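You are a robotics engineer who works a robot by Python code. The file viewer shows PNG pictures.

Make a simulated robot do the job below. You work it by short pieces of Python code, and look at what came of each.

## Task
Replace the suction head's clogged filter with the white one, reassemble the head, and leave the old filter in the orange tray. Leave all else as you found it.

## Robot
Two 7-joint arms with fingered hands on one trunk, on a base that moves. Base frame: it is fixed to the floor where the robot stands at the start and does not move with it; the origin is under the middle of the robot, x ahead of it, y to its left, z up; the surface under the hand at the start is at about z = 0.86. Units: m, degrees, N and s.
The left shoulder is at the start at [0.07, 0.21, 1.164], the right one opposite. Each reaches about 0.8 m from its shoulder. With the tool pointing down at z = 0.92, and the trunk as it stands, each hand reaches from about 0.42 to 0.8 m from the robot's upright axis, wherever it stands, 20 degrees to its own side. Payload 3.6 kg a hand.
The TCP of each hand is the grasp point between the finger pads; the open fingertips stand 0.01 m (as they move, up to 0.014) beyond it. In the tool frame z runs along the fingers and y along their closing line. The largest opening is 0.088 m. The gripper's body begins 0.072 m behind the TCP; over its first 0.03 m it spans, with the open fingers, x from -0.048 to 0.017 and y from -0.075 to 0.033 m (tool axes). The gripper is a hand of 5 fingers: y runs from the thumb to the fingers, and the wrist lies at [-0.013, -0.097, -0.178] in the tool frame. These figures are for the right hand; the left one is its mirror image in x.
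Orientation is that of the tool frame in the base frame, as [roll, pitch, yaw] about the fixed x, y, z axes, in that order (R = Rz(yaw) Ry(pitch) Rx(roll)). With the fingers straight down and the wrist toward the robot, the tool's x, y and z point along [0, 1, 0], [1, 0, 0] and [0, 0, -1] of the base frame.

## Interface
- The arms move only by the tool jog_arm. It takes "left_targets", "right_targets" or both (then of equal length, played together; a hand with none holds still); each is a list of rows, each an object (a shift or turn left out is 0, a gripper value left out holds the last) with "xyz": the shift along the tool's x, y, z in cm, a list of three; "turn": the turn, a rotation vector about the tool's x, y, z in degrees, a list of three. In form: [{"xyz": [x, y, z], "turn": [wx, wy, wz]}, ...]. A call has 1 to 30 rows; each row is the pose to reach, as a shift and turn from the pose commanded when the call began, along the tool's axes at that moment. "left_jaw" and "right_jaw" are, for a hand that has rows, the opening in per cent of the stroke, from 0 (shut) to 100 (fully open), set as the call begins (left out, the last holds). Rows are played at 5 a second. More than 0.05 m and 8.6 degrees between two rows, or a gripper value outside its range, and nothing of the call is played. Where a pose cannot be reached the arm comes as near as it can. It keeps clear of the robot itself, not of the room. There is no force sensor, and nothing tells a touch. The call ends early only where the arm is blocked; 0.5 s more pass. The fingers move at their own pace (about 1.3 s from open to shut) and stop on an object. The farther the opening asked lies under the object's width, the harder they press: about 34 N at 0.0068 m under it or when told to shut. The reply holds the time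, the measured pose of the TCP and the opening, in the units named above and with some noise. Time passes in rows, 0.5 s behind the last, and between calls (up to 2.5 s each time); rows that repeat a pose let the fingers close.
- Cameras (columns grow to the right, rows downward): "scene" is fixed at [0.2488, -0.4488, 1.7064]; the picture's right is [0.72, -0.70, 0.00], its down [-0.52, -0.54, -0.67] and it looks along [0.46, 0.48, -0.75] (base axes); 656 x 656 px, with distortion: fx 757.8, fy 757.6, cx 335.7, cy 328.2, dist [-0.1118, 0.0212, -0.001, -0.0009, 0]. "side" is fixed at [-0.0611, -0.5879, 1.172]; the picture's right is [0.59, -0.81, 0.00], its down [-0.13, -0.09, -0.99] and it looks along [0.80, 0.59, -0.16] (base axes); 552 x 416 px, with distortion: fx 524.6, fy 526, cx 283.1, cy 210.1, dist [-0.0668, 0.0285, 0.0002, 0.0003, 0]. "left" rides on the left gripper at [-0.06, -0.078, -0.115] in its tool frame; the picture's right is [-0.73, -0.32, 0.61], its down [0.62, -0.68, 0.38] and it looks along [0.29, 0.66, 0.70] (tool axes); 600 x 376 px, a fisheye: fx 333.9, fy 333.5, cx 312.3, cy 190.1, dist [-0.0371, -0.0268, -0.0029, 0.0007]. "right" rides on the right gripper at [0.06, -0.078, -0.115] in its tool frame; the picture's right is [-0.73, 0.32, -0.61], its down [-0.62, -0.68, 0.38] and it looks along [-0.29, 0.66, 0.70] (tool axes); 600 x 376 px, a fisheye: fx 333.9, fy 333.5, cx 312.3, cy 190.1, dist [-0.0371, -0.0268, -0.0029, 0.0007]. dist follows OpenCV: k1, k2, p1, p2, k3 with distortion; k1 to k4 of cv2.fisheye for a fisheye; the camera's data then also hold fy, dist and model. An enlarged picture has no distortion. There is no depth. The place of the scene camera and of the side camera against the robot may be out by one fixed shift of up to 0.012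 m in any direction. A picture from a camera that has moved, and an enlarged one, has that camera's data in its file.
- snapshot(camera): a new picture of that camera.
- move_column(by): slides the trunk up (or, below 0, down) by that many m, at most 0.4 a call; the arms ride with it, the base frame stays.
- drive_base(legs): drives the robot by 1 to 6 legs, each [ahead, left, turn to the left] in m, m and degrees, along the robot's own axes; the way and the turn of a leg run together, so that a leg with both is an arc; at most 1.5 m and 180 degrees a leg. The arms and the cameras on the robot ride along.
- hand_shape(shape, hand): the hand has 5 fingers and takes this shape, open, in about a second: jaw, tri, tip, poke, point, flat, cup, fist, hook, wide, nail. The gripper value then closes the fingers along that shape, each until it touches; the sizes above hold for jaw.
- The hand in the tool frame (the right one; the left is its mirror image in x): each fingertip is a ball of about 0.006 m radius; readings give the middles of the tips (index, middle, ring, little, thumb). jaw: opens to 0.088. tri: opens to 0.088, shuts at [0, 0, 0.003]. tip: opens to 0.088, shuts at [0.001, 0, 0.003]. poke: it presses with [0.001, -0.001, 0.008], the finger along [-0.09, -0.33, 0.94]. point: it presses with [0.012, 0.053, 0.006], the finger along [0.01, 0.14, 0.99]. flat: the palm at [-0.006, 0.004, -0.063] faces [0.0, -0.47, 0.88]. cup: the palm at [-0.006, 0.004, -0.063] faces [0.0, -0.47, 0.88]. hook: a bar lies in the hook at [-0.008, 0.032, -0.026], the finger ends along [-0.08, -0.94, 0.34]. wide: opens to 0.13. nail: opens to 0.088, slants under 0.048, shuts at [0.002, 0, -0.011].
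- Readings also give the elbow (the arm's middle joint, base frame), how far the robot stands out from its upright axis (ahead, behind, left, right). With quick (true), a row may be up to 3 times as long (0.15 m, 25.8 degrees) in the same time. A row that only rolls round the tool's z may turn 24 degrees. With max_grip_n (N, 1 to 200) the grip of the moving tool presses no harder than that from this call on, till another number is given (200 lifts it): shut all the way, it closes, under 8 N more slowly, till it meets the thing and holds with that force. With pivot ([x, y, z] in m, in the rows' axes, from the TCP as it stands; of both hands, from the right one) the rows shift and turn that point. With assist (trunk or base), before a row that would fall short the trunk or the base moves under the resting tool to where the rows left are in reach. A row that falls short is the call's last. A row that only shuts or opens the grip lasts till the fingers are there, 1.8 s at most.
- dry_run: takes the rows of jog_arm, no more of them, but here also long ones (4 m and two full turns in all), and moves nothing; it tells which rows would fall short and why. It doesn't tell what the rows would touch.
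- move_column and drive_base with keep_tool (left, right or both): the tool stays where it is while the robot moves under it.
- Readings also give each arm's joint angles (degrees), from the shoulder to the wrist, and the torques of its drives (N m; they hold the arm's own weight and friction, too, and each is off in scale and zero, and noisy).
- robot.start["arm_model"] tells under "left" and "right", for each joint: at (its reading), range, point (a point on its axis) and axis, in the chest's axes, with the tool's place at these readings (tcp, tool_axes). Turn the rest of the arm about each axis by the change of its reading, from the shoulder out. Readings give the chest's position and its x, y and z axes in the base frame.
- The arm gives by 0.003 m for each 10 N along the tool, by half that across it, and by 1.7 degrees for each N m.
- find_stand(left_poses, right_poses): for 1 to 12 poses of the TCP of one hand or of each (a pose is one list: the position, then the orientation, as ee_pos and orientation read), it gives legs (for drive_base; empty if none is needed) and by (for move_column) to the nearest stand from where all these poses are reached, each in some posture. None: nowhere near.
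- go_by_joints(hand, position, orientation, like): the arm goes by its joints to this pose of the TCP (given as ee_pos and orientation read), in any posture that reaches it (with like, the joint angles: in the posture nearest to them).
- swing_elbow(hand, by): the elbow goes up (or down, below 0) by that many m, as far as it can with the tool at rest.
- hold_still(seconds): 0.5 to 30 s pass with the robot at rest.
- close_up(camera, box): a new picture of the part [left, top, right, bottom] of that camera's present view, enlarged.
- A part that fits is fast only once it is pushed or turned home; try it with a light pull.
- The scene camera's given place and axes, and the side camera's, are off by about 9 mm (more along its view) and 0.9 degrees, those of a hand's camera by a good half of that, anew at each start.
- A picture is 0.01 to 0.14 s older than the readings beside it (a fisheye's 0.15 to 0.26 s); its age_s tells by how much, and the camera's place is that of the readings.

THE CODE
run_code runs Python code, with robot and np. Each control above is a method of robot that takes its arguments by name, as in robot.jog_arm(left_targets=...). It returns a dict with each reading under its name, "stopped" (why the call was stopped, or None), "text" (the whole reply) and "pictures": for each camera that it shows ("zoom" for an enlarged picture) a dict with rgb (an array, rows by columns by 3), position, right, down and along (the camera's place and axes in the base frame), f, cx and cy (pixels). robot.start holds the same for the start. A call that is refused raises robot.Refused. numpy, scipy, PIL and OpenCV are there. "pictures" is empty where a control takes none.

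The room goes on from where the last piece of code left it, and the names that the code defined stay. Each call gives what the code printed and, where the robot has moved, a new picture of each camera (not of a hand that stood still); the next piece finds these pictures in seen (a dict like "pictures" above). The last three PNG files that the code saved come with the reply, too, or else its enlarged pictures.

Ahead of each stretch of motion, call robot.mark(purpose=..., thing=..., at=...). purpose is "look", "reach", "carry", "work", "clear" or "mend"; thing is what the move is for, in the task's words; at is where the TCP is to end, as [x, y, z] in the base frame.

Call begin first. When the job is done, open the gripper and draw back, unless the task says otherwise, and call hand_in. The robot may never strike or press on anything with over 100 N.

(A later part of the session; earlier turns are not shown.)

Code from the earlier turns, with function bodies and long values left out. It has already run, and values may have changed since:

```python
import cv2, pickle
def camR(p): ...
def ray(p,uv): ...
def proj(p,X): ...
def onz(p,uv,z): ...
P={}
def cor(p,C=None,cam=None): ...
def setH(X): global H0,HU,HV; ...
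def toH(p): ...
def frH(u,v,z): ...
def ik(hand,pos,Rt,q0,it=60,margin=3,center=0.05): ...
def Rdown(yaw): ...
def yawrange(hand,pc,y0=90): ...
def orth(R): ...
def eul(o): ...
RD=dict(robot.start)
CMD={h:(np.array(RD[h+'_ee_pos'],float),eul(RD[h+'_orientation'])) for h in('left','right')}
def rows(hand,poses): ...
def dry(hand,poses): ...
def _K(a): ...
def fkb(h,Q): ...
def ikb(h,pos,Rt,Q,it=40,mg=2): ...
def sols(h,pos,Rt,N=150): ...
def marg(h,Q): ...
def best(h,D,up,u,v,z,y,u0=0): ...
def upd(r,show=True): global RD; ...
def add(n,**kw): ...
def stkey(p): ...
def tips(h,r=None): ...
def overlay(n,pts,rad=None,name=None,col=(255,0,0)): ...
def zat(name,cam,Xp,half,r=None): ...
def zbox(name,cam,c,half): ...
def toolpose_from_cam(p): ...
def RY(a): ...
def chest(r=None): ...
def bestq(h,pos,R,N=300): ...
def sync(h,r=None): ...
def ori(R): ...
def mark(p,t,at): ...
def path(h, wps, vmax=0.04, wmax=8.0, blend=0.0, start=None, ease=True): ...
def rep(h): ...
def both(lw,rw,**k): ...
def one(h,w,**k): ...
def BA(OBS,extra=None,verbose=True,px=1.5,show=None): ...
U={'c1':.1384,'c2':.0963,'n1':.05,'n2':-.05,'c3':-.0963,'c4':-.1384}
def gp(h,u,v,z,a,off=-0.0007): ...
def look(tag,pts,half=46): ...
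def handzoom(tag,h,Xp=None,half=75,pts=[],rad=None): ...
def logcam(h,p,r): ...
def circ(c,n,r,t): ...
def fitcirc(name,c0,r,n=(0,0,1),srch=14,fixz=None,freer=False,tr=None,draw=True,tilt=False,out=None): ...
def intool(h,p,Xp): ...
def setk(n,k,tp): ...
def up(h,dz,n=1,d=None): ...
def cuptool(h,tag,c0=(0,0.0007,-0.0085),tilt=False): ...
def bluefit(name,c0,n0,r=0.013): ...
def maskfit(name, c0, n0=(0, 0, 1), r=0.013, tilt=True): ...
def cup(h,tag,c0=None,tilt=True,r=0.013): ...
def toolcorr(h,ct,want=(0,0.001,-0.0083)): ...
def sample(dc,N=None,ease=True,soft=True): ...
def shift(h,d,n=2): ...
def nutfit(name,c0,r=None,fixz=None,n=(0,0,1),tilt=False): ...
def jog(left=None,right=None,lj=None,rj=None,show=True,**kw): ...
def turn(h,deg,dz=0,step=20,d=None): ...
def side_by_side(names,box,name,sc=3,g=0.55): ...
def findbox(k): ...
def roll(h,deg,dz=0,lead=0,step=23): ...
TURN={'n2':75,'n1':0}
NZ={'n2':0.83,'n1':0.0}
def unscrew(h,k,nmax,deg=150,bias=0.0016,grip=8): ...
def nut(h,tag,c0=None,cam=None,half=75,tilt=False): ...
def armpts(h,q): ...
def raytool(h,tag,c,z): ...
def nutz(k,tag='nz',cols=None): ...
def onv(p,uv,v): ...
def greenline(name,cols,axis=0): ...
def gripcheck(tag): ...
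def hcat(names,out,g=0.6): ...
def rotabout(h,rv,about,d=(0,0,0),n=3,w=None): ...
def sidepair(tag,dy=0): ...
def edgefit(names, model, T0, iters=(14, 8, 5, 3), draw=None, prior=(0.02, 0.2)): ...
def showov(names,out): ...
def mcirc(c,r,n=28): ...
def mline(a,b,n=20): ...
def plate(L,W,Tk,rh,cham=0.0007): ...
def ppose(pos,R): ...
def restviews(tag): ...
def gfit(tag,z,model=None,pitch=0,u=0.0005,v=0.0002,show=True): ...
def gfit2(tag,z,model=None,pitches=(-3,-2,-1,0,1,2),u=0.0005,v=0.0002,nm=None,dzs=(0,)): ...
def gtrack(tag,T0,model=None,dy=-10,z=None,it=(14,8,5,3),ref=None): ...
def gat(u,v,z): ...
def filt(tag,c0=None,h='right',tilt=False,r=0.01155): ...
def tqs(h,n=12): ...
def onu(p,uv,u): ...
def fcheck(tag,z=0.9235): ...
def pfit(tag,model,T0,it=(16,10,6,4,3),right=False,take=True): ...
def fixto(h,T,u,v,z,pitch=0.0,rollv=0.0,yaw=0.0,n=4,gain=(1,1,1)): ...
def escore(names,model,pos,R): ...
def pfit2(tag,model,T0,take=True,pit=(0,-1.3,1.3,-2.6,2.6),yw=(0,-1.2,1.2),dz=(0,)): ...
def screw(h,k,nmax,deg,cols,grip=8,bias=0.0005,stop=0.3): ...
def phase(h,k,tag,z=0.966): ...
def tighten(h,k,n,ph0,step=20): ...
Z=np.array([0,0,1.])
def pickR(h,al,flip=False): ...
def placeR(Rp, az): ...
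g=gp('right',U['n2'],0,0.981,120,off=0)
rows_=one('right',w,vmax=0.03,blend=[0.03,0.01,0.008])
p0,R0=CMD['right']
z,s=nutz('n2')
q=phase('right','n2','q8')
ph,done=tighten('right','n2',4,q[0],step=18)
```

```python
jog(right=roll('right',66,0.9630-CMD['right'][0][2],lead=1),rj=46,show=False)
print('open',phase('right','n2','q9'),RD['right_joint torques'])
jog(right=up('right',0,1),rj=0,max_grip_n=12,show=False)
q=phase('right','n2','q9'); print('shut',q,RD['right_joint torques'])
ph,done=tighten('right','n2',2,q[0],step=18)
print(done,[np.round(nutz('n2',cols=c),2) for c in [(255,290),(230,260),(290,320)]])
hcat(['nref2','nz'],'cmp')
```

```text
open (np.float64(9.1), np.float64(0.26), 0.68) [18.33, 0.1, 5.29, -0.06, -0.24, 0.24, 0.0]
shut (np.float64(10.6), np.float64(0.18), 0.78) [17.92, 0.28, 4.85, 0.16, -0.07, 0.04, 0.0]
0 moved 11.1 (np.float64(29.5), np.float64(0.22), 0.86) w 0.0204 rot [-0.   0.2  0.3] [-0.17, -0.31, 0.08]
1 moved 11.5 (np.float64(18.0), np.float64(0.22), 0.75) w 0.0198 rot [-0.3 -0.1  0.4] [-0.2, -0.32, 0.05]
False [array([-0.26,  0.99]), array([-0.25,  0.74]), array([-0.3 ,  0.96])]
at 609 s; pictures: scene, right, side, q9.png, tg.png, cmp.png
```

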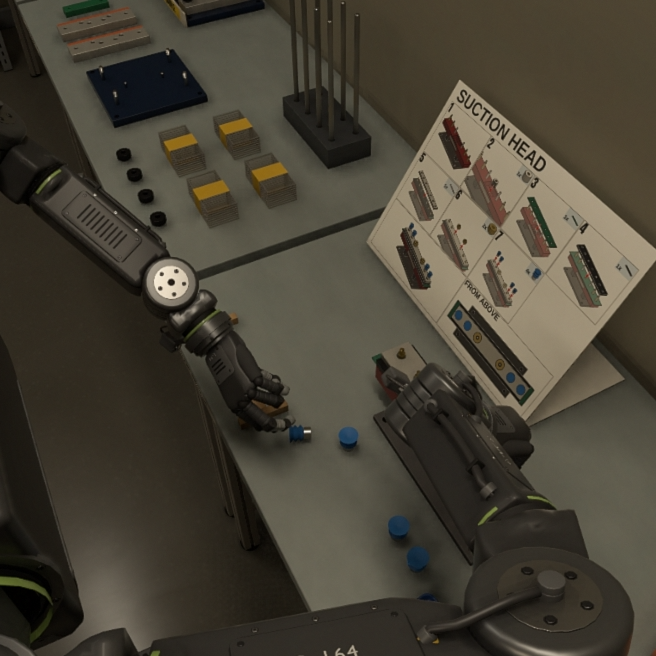

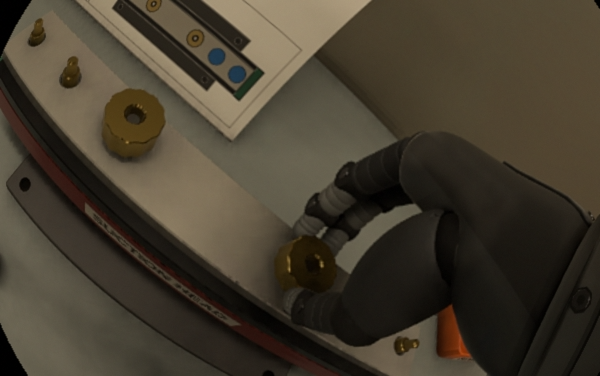

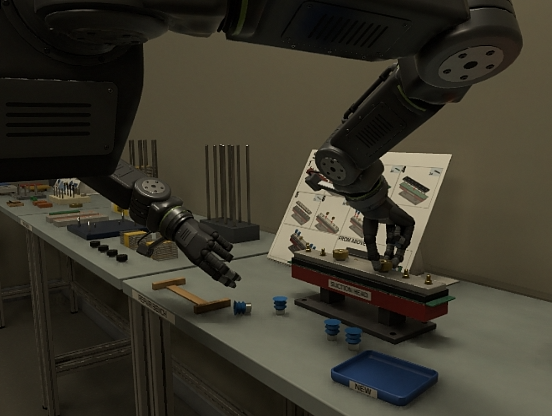

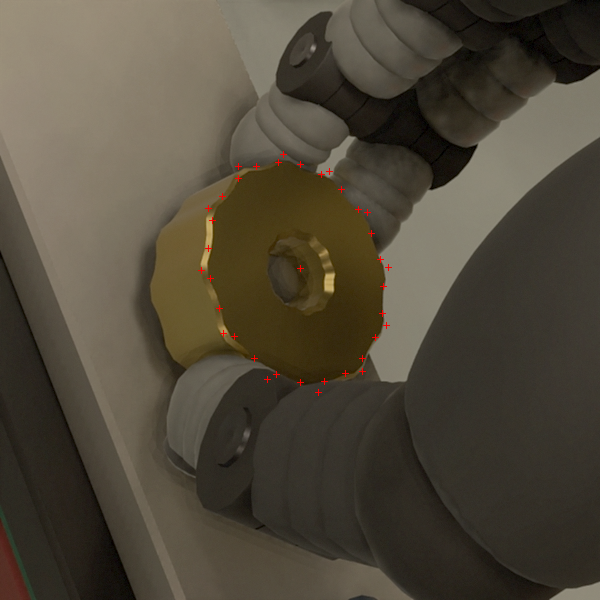

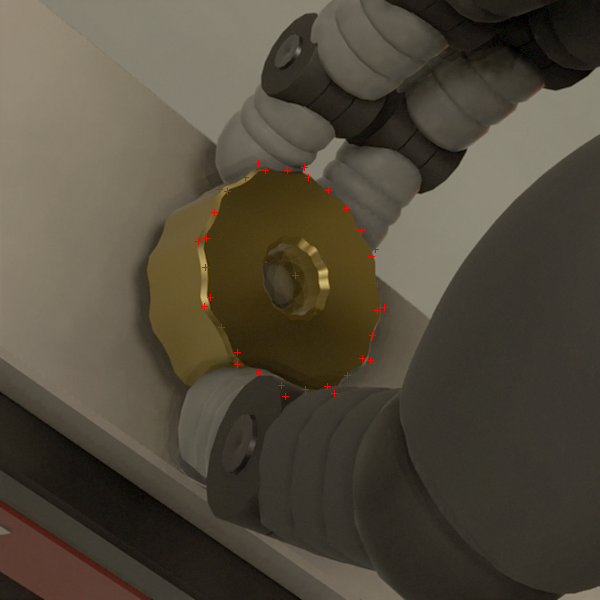

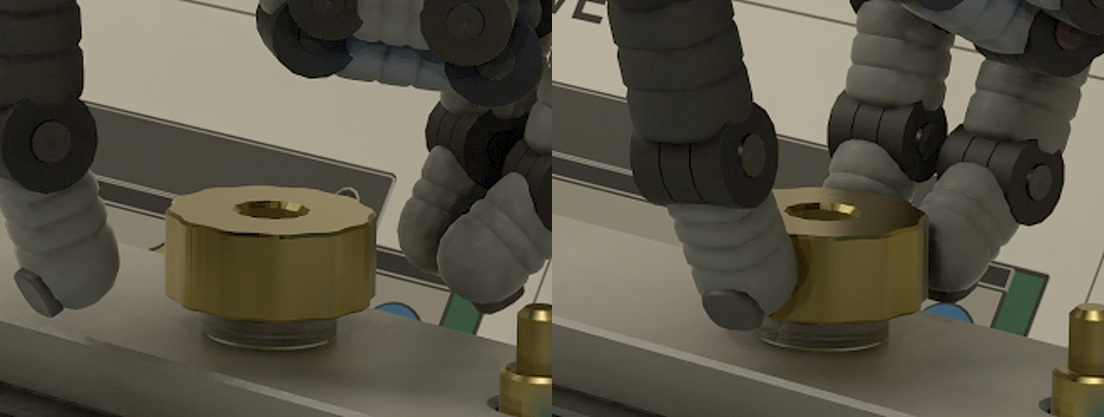

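```python
ph,done=tighten('right','n2',1,ph,step=18)
p0,R0=CMD['right']
mark('clear','right brass nut',p0+[0,0,0.04])
jog(right=[(p0,R0)]*2+[(p0+[0,0,0.005],R0),(p0+[0,0,0.02],R0)],rj=47,show=False)
print([np.round(nutz('n2',cols=c),2) for c in [(255,290),(230,260),(290,320)]],[np.round(nutz('n1',cols=c),2) for c in [(215,245),(250,290),(315,345)]])
CP={}
for k,(u,v) in dict(c3=(-.046,-.105),c4=(-.091,-.105),c1=(.094,-.099)).items():
    zat(k+'b','scene',frH(u,v,.888),22); c,r,nn,e=fitcirc(k+'b',frH(u,v,.8881),0.013,srch=40,fixz=.8881,draw=False); c,r,nn,e=fitcirc(k+'b',c,0.013,srch=10,fixz=.8881,draw=False); CP[k]=c; print(k,(toH(c)*1000).round(1),e)
u,v,_=toH(CP['c3'])
mark('reach','third blue cup',gp('right',u,v,0.8798,20)[0])
w=[gp('right',-.05,-.02,1.003,-8),gp('right',u,v,0.975,20),gp('right',u,v,0.912,20)]
jog(right=one('right',w,vmax=0.03,blend=[0.015,0.025]))
c,nn,ct=cup('right','cc1',CP['c3'],tilt=False)
```

```text
0 moved 6.4 (np.float64(11.6), np.float64(0.28), 0.73) w 0.0194 rot [-0.2  0.3  0.3] [-0.1, 0.16, 0.28]
[array([-0.12,  0.99]), array([-0.11,  0.99]), array([-0.12,  0.99])] [array([-0.11,  1.  ]), array([-0.09,  0.99]), array([-0.11,  1.  ])]
c3 [ -44.9 -105.8  888.1] 0.4834552069478455
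c4 [ -90.3 -106.2  888.1] 0.40562988863123417
c1 [ 95.3 -99.5 888.1] 0.2194780735909868
right H [ -44.4 -108.   911.8] err [ 0.7 -1.6 -0.2] rot [0.1 0.2 0.3] w 0.0409 q [86.0, 23.9, -126.8, 112.2, 24.6, -55.4, 101.1] tq [15.48, -0.29, 4.7, 0.79, -0.47, -0.11, 0.02]
right top H [ -45.3 -106.3  885.8] tool [-0.3  1.1 26.6] tilt u,v [0. 0.] res 0.02
at 614 s; pictures: scene, right, side, tg.png, cc1.png
```

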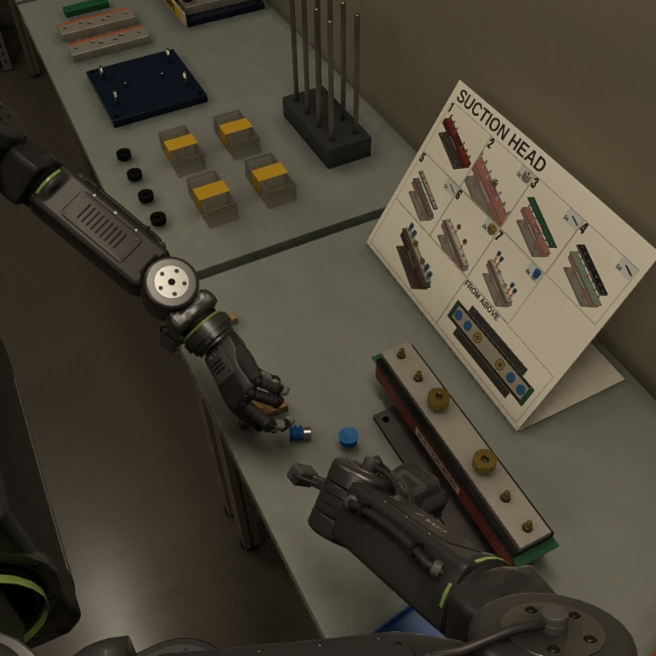

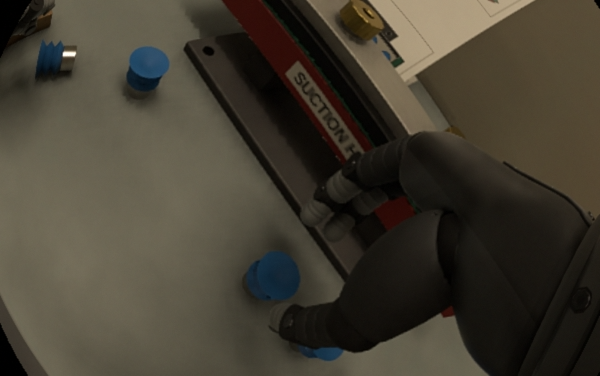

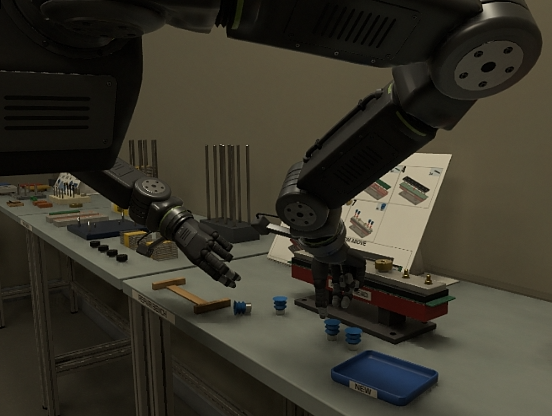

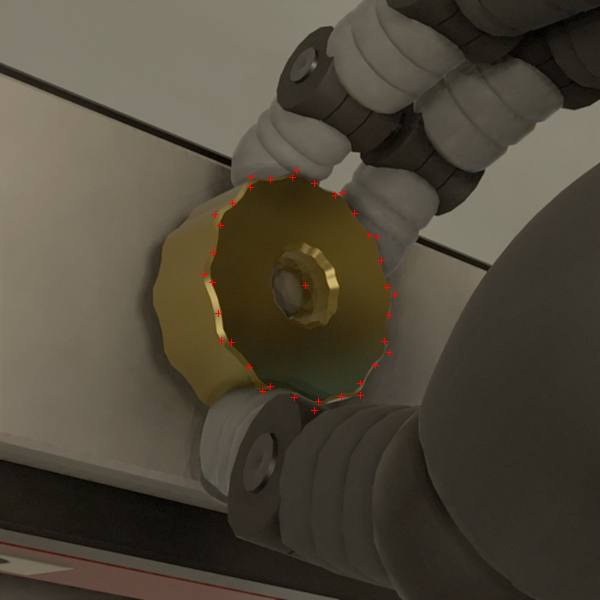

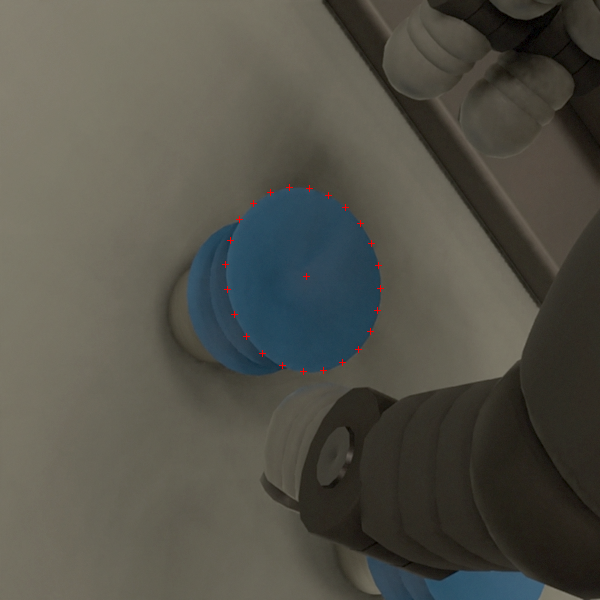

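```python
p0,R0=CMD['right']
jog(right=one('right',[(p0+R0@np.array([-0.0002,0.0001,0])+[0,0,0.8787-p0[2]],R0)],vmax=0.012))
c,nn,ct=cup('right','cc2',tilt=False)
assert np.hypot(ct[0],ct[1]-0.0007)<0.0016
jog(right=[CMD['right']]*4,rj=0,max_grip_n=12)
c,nn,ct=cup('right','cc3')
p0,R0=CMD['right']
g=gp('right',U['c3'],0,0.987,20)
mark('carry','third blue cup',gp('right',U['c3'],0,0.9735,20)[0])
w=[(p0+[0,0,0.11],R0),gp('right',U['c3'],-0.01,1.012,20),gp('right',U['c3'],0,1.005,20),g]
rows_=one('right',w,vmax=0.03,blend=[0.03,0.01,0.008])
jog(right=rows_)
c,nn,ct=cup('right','cc4')
def barbviews(tag,k,h,z=0.972):
    zat(tag+'d','side',frH(U[k],0,z),25); zat(tag+'s','scene',frH(U[k],0,z),25); zat(tag+'h',h,frH(U[k],0,z-0.01),60); hcat([tag+'d',tag+'s',tag+'h'],'cmp')
barbviews('cc4','c3','right')
```

```text
right H [ -45.5 -108.5  879.2] err [-0.3 -2.2  0.5] rot [-0.   0.2  0.3] w 0.0409 q [80.5, 24.0, -125.5, 108.4, 20.9, -54.8, 100.1] tq [15.74, 0.17, 4.75, 1.18, -0.29, -0.04, -0.03]
right top H [ -44.6 -105.1  888.8] tool [ 0.1  2.3 -8.9] tilt u,v [0. 0.] res 0.17
Traceback (most recent call last):
  File "code180", line 4, in <module>
    assert np.hypot(ct[0],ct[1]-0.0007)<0.0016
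           ^^^^^^^^^^^^^^^^^^^^^^^^^^^^^^^^^^^
AssertionError
at 616 s; pictures: scene, right, side, cc2.png
```

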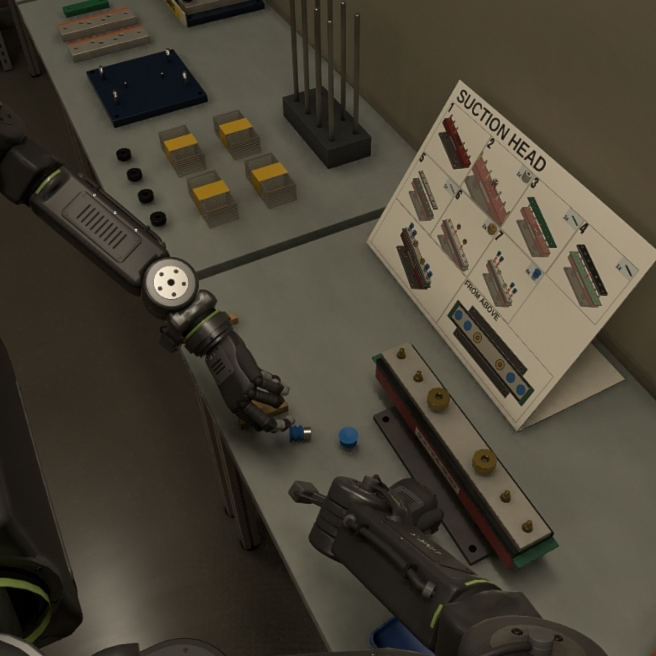

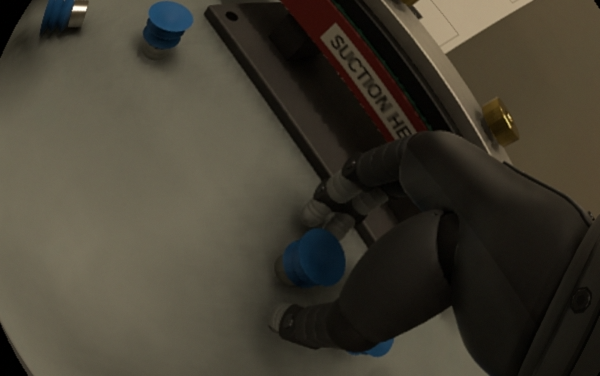

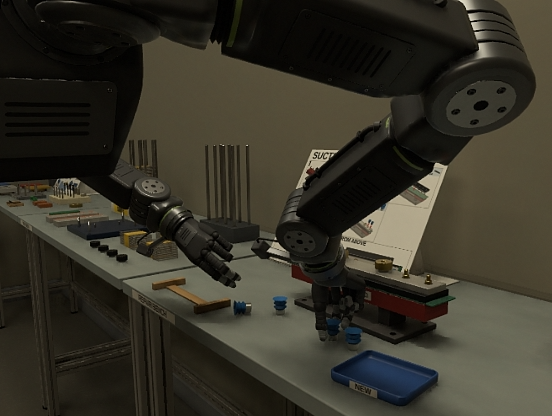

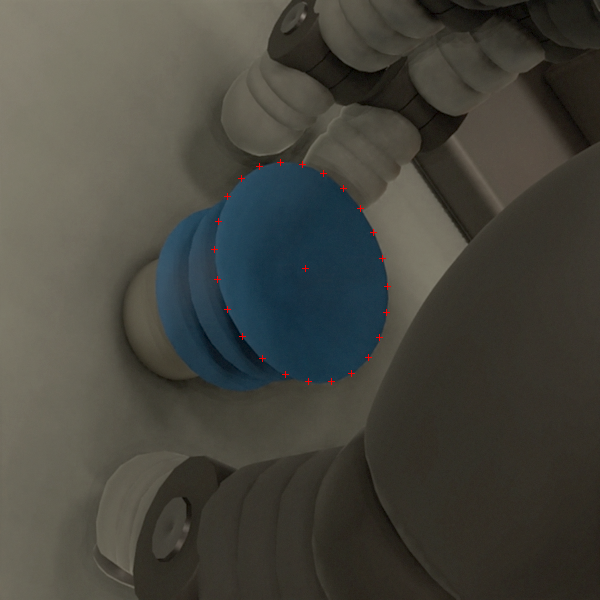

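```python
p0,R0=CMD['right']
jog(right=[(p0+R0@np.array([0.0001,0.0014,-0.0004]),R0)]*4,rj=0,max_grip_n=12)
c,nn,ct=cup('right','cc3')
p0,R0=CMD['right']
g=gp('right',U['c3'],0,0.987,20)
mark('carry','third blue cup',gp('right',U['c3'],0,0.9735,20)[0])
w=[(p0+[0,0,0.11],R0),gp('right',U['c3'],-0.01,1.012,20),gp('right',U['c3'],0,1.005,20),g]
rows_=one('right',w,vmax=0.03,blend=[0.03,0.01,0.008])
jog(right=rows_)
c,nn,ct=cup('right','cc4')
def barbviews(tag,k,h,z=0.972):
    zat(tag+'d','side',frH(U[k],0,z),25); zat(tag+'s','scene',frH(U[k],0,z),25); zat(tag+'h',h,frH(U[k],0,z-0.01),60); hcat([tag+'d',tag+'s',tag+'h'],'cmp')
barbviews('cc4','c3','right')
```

```text
right H [ -44.8 -104.4  878.3] err [-0.1  0.6 -0.8] rot [0.1 0.2 0.3] w 0.0134 q [80.5, 23.8, -125.3, 108.0, 21.2, -54.6, 99.9] tq [15.99, -0.4, 4.62, 1.28, -0.3, -0.04, -0.02]
right top H [ -46.8 -104.9  887.6] tool [-0.8  0.  -8.1] tilt u,v [-0.9  1.3] res 0.06
right H [-95.4  -1.3 988.1] err [ 1.2 -0.7  1.1] rot [0.1 0.1 0.3] w 0.014 q [97.3, 31.2, -123.1, 101.2, 48.6, -41.3, 75.1] tq [17.13, -0.41, 5.16, -0.31, -0.29, 0.15, -0.04]
right top H [-96.6   1.3 996.2] tool [-0.2  1.1 -8.8] tilt u,v [1.3 0.6] res 0.18
at 620 s; pictures: scene, right, side, cc3.png, cc4.png, cmp.png
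```

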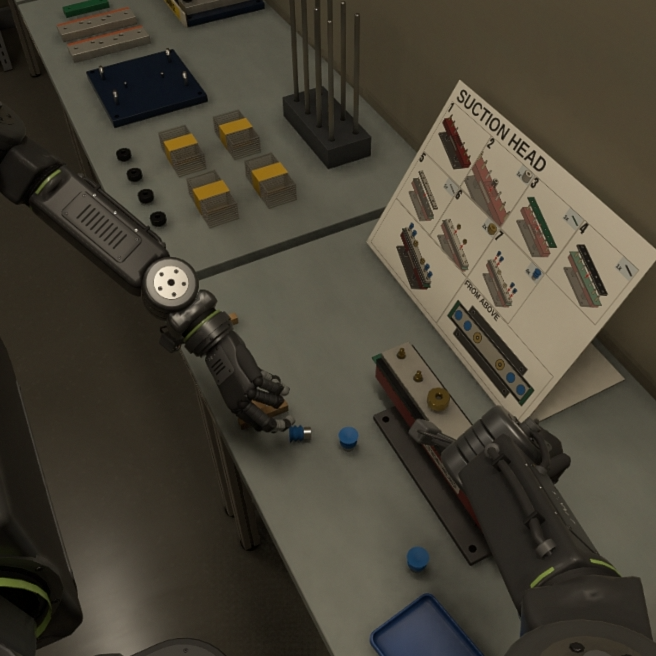

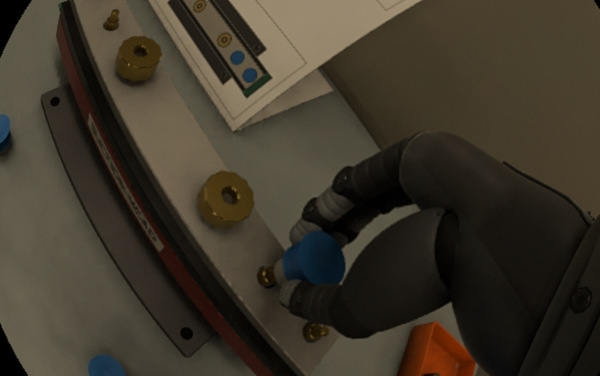

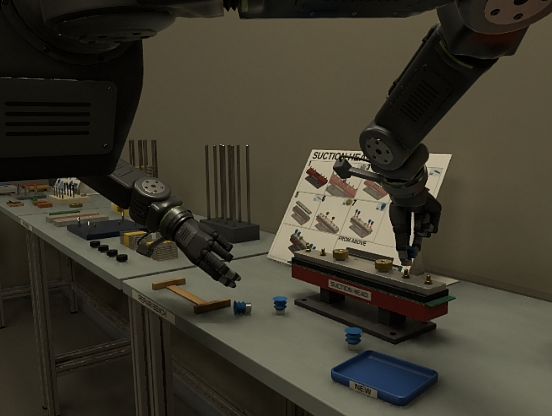

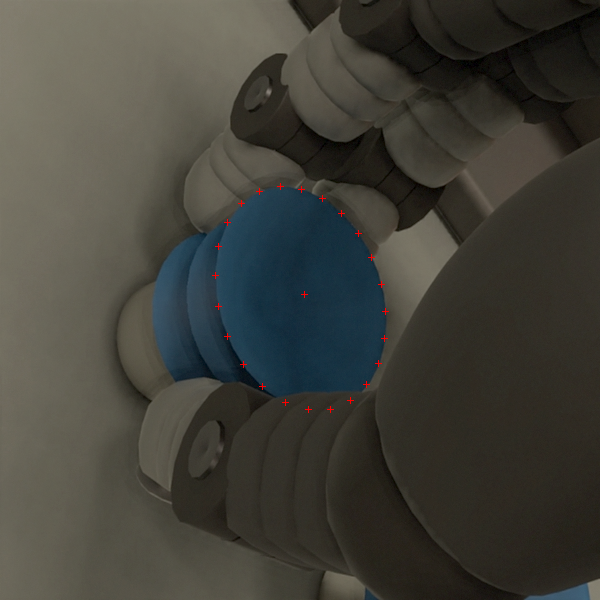

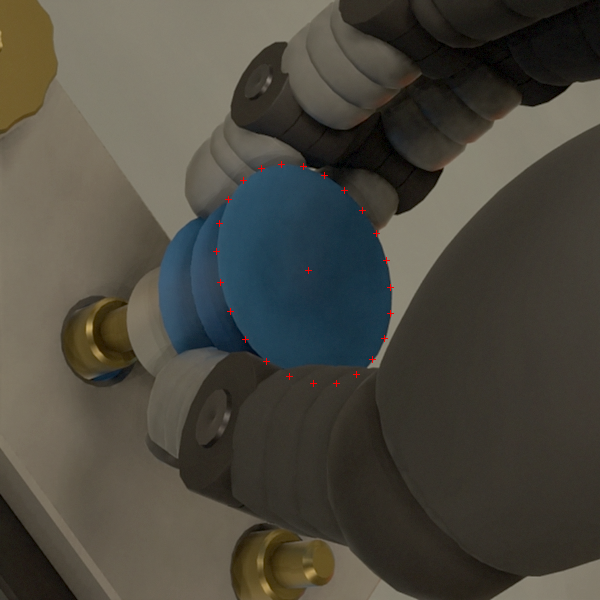

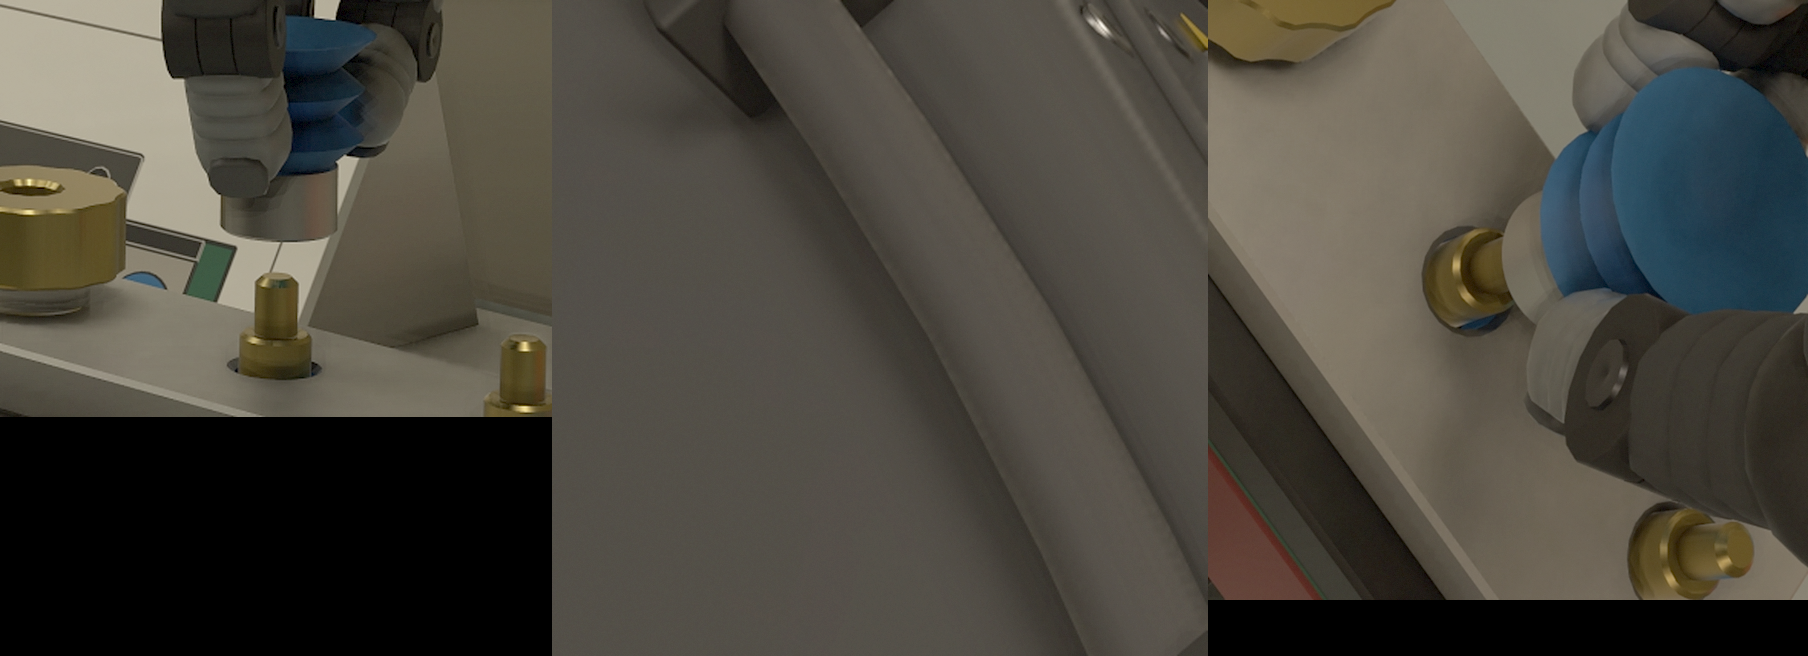

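```python
def hitplanes(obs):
    # horizontal position from vertical planes through rays
    A=[];b=[]
    for n,u,v in obs:
        o,d=ray(cor(P[n]),(u,v)); nn=np.array([d[1],-d[0]]); nn/=np.linalg.norm(nn); A.append(nn); b.append(nn@o[:2])
    return np.r_[np.linalg.lstsq(np.array(A),np.array(b),rcond=None)[0],0]
def lateral(name,Xw):
    o=np.array(cor(P[name])['position']); d=Xw-o; nn=np.array([d[1],-d[0],0]); return nn/np.linalg.norm(nn)
print('c4 top in hand pic',(toH(onz(cor(P['cc4']),(317,563),.9615))*1000).round(1))
print('stem base',(toH(onz(cor(P['cc4']),(99,341),.9484))*1000).round(1),'shoulder',(toH(onz(cor(P['cc4']),(112,333),.9535))*1000).round(1))
bot=c-nn*0.0285; print('cup bottom',(toH(bot)*1000).round(1))
pts=list(circ(bot,nn,0.008,np.linspace(0,6.28,30)))+list(circ(frH(U['c3'],0,.9484),Z,0.005,np.linspace(0,6.28,24)))+list(circ(frH(U['c4'],0,.9615),Z,0.003,np.linspace(0,6.28,14)))
overlay('cc4',pts,name='o1')
overlay('cc4d',[bot,frH(U['c3'],0,.9615),c],name='o2')
```

```text
c4 top in hand pic [-137.     1.6  961.5]
stem base [-95.8   1.9 948.4] shoulder [-95.2   1.3 953.5]
cup bottom [-97.3   1.1 967.7]
at 620 s; pictures: o1.png, o2.png
```

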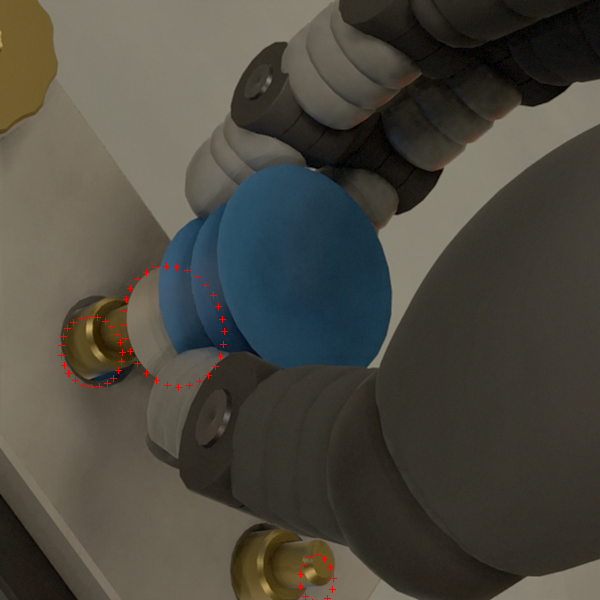

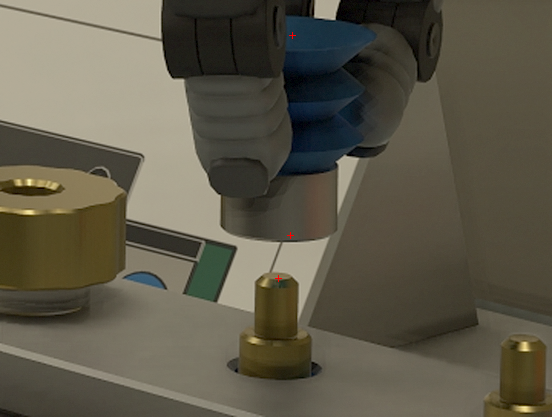

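```python
def cupz(k,tag='cz'):
    zat(tag,'side',frH(U[k],0,0.968),25)
    overlay(tag,list(circ(frH(U[k],0,.982),Z,0.013,np.linspace(0,6.28,24)))+list(circ(frH(U[k],0,.9535),Z,0.008,np.linspace(0,6.28,20))))
p0,R0=CMD['right']; d=HU*0.0011+HV*0.0008
mark('work','third blue cup',p0+[0,0,-0.016])
jog(right=[(p0+d+[0,0,-z],R0) for z in (0.002,0.0045,0.0065,0.0085,0.011,0.0135,0.015,0.015)])
c,nn,ct=cup('right','cc5'); cupz('c3')
```

```text
right H [-95.8  -0.  973.6] err [-0.4 -0.2  1.6] rot [0.1 0.1 0.3] w 0.0139 q [95.0, 30.8, -122.8, 99.8, 46.4, -40.9, 76.0] tq [15.96, 0.21, 4.33, 0.73, -0.11, 0.06, 0.0]
right top H [-95.3   0.4 982.7] tool [ 0.2  1.1 -8.6] tilt u,v [ 1.9 -0.6] res 0.14
at 622 s; pictures: scene, right, side, cc5.png, cz.png
```

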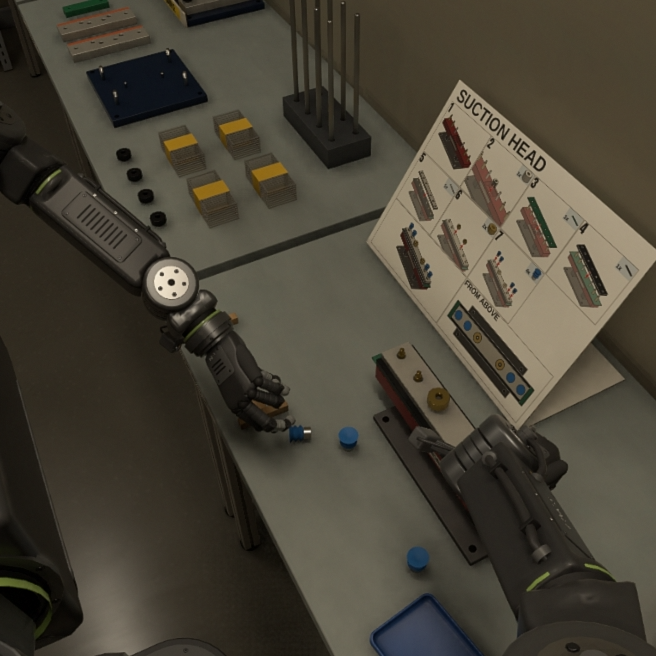

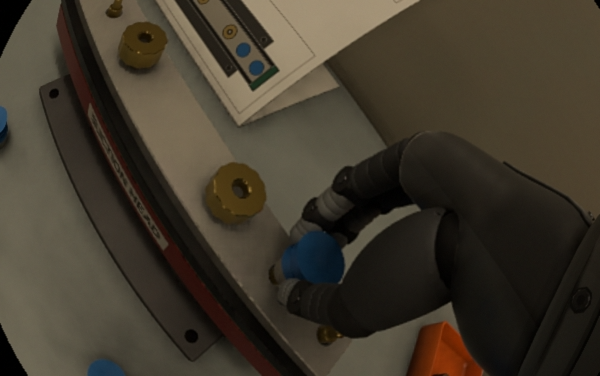

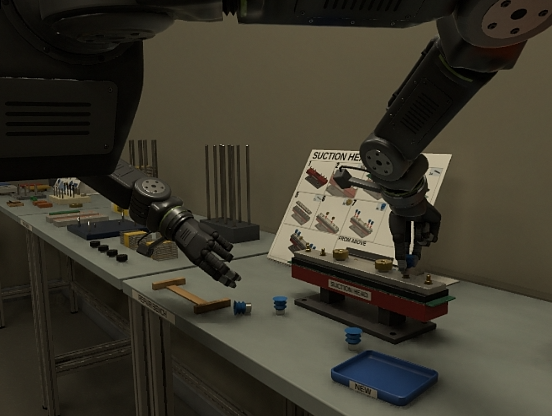

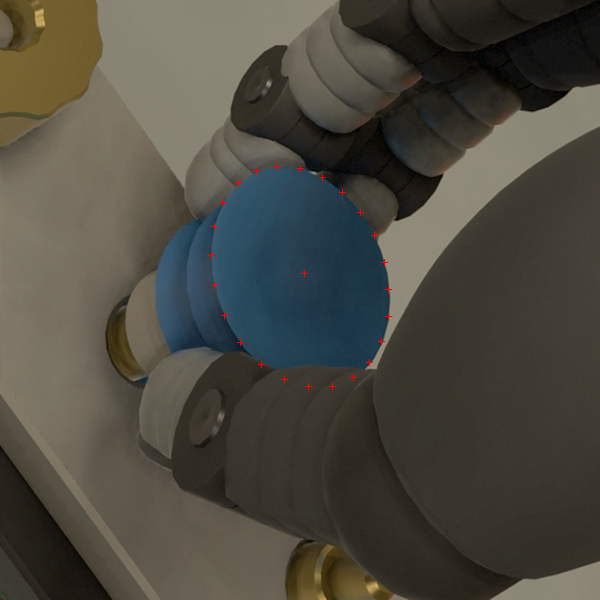

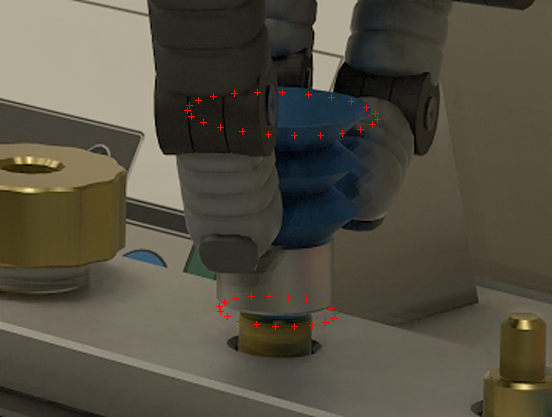

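```python
def warp(src,dst):
    a,b=cor(P[src]),cor(P[dst]); K=lambda p:np.array([[p['f'],0,p['cx']],[0,p['f'],p['cy']],[0,0,1]])
    Hm=K(b)@camR(b).T@camR(a)@np.linalg.inv(K(a)); hh,ww=np.asarray(P[dst]['rgb']).shape[:2]
    P['wp']=dict(P[dst],rgb=cv2.warpPerspective(np.asarray(P[src]['rgb']).astype('uint8'),Hm,(ww,hh),flags=cv2.INTER_CUBIC)); P['wp'].pop('gim',None)
for n in ('d0a','d0b','d0e','d0f'):
    print(n,P[n]['f'],[proj(cor(P[n]),frH(U[k],0,.965)).round(0) for k in('c1','c2','c3','c4')])
p0,R0=CMD['right']
jog(right=[(p0+[0,0,-z],R0) for z in (0.002,0.0035,0.0035)])
c,nn,ct=cup('right','cc6'); cupz('c3')
```

```text
d0a 2883.8 [array([[155., 116.]]), array([[236., 136.]]), array([[698., 251.]]), array([[823., 282.]])]
d0b 2163.2 [array([[-157.,  -10.]]), array([[-96.,   6.]]), array([[250.,  92.]]), array([[344., 115.]])]
d0e 4742.5 [array([[-789.,  -64.]]), array([[-654.,  -30.]]), array([[104., 159.]]), array([[310., 210.]])]
d0f 4782.2 [array([[-401.,  -18.]]), array([[-265.,   15.]]), array([[499., 206.]]), array([[707., 257.]])]
right H [-95.9  -0.2 970.4] err [-0.5 -0.4  1.9] rot [-0.1 -0.   0.1] w 0.0139 q [94.6, 30.6, -122.7, 99.4, 46.2, -40.8, 76.0] tq [12.61, -1.46, 3.41, 0.98, 0.08, 0.14, -0.04]
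right top H [-96.5   1.2 982. ] tool [-0.2  1.1 -9.1] tilt u,v [-0.2 -0.3] res 0.19
at 622 s; pictures: scene, side, cc6.png, cz.png
```

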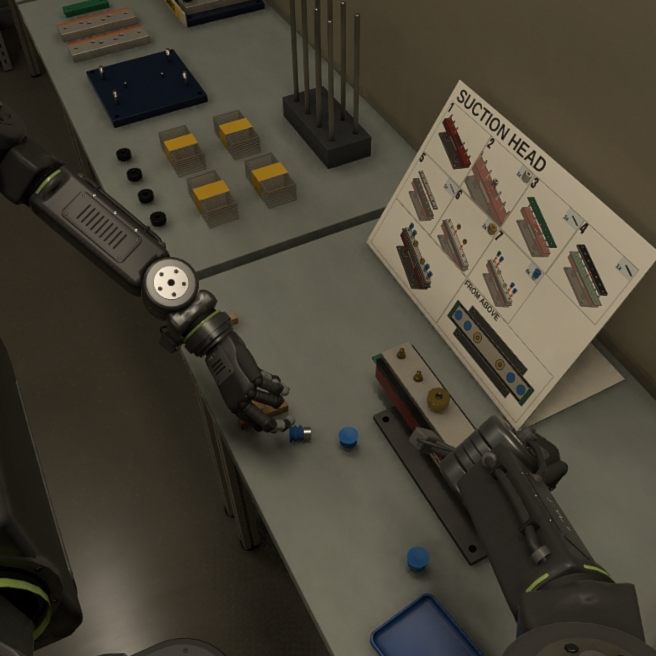

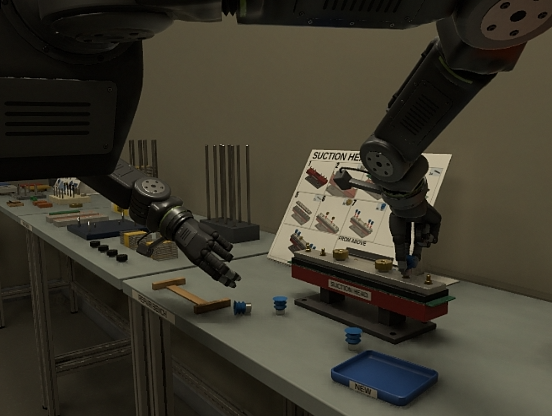

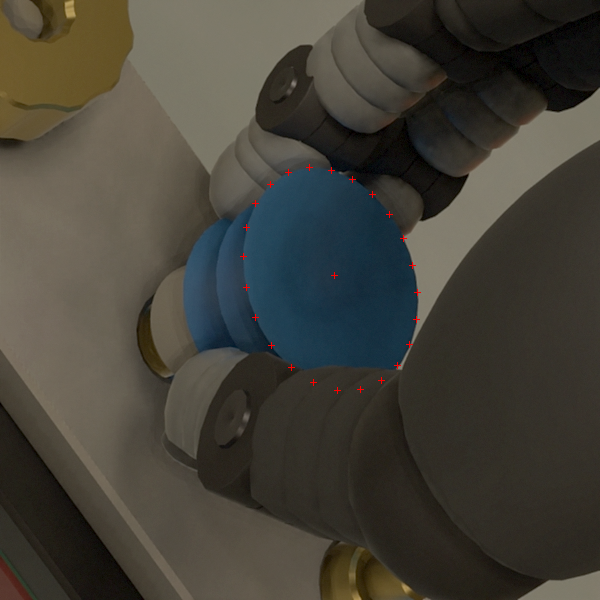

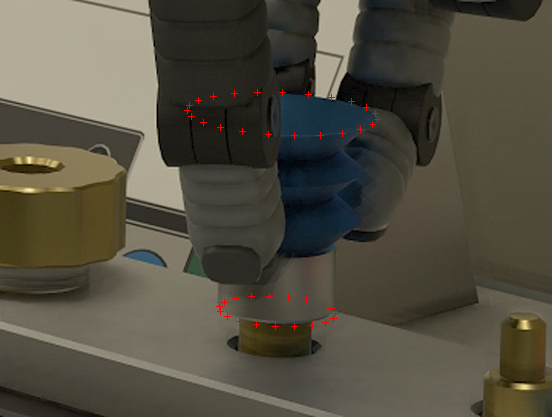

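```python
p1,R0=CMD['right']
jog(right=[(p1+[0,0,z],R0) for z in (0.003,0.0058,0.0058)])
c,nn,ct=cup('right','cc7'); cupz('c3'); warp('d0e','cz'); hcat(['wp','cz'],'cmp')
```

```text
right H [-95.8   0.2 972.7] err [-0.3  0.1 -1.6] rot [-0.   0.2  0.3] w 0.0139 q [94.9, 30.8, -122.7, 99.8, 46.5, -40.9, 75.7] tq [19.07, 0.06, 5.5, 0.74, -0.31, -0.03, 0.0]
right top H [-95.5   0.2 983.4] tool [-0.1  0.8 -9.2] tilt u,v [-0.   0.1] res 0.13
at 623 s; pictures: scene, side, cc7.png, cz.png, cmp.png
```

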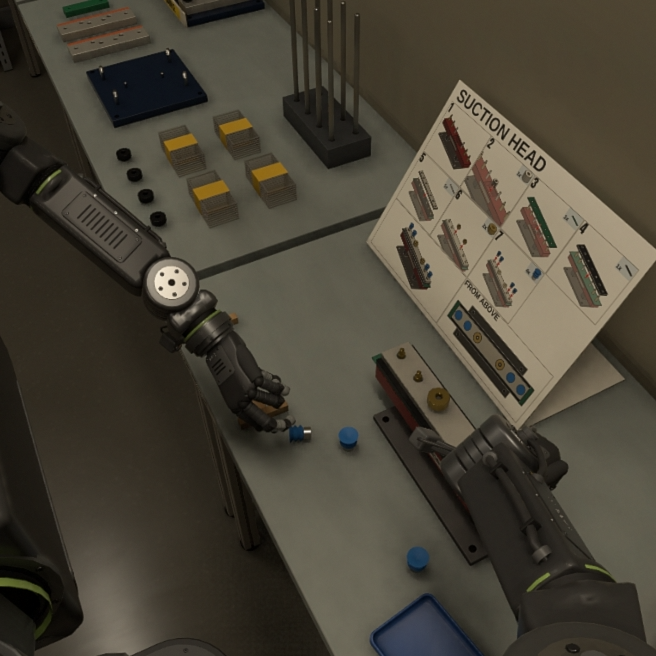

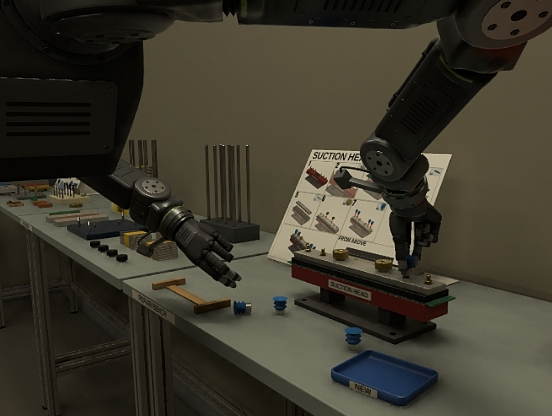

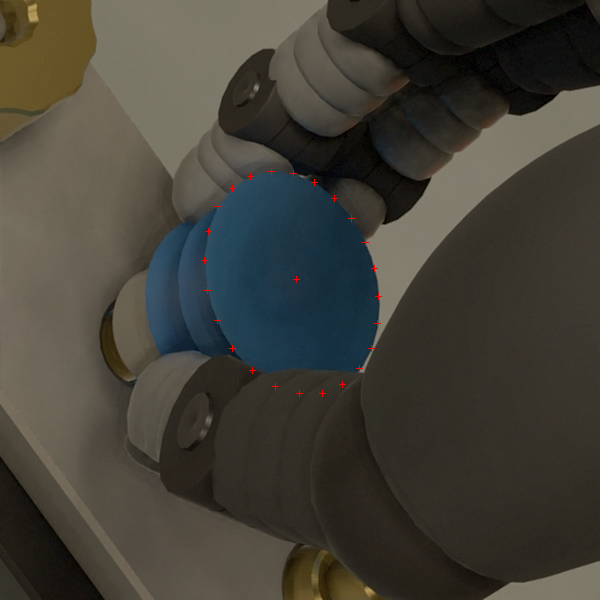

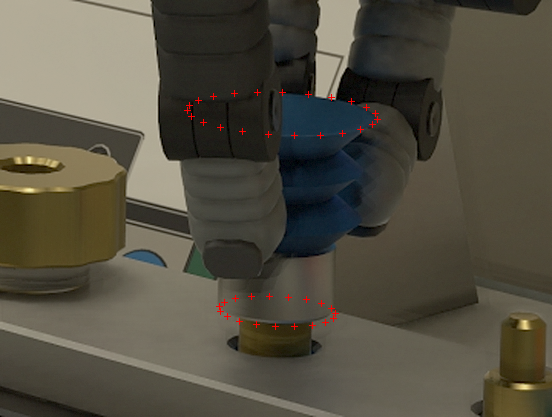

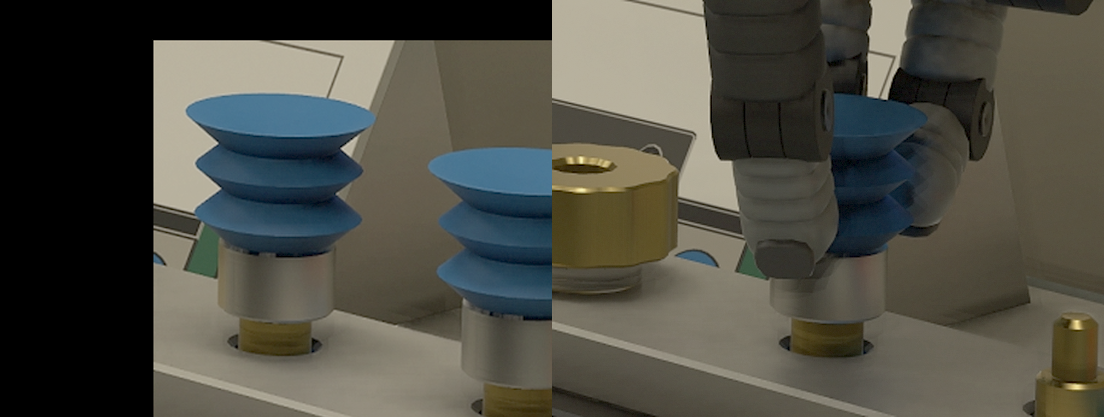

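```python
p0,R0=CMD['right']; BARBCMD={'c3':toH(p0)}
mark('clear','third blue cup',p0+[0,0,0.04])
jog(right=[(p0+[0,0,z],R0) for z in (-0.0014,-0.0014,0.003,0.016)],rj=47,show=False)
u,v,_=toH(CP['c4'])
mark('reach','fourth blue cup',gp('right',u,v,0.879,20)[0])
w=[(p0+[0,0,0.036],R0),gp('right',u,v,0.995,20),gp('right',u,v,0.912,20)]
jog(right=one('right',w,vmax=0.03,blend=[0.01,0.03]))
c,nn,ct=cup('right','cd1',CP['c4'],tilt=False)
p0,R0=CMD['right']; dd=R0@np.array([ct[0]+0.0002,ct[1]-0.0002,0]); print(dd)
jog(right=one('right',[(p0+dd+[0,0,0.8791-p0[2]],R0)],vmax=0.012))
c,nn,ct=cup('right','cd2',tilt=False); cupz('c3')
```

```text
right H [ -88.8 -106.9  912.5] err [ 1.7 -0.1  0.5] rot [-0.   0.1  0.3] w 0.0403 q [84.0, 34.2, -124.7, 115.8, 21.8, -53.6, 94.8] tq [14.69, 0.63, 4.25, 1.43, -0.45, 0.0, 0.05]
right top H [ -90.9 -105.8  886.8] tool [-0.8  1.8 25. ] tilt u,v [0. 0.] res 0.02
[ 0.0016 -0.0005  0.    ]
right H [ -90.6 -104.8  880.3] err [-0.1  0.3  1.2] rot [-0.   0.2  0.3] w 0.0403 q [79.3, 32.4, -125.3, 110.5, 17.5, -51.4, 96.6] tq [14.95, -0.39, 4.43, 1.08, -0.44, -0.03, 0.04]
right top H [ -90.6 -106.7  886.7] tool [ 0.4  0.1 -7. ] tilt u,v [0. 0.] res 0.17
at 628 s; pictures: scene, right, side, cd1.png, cd2.png, cz.png
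```

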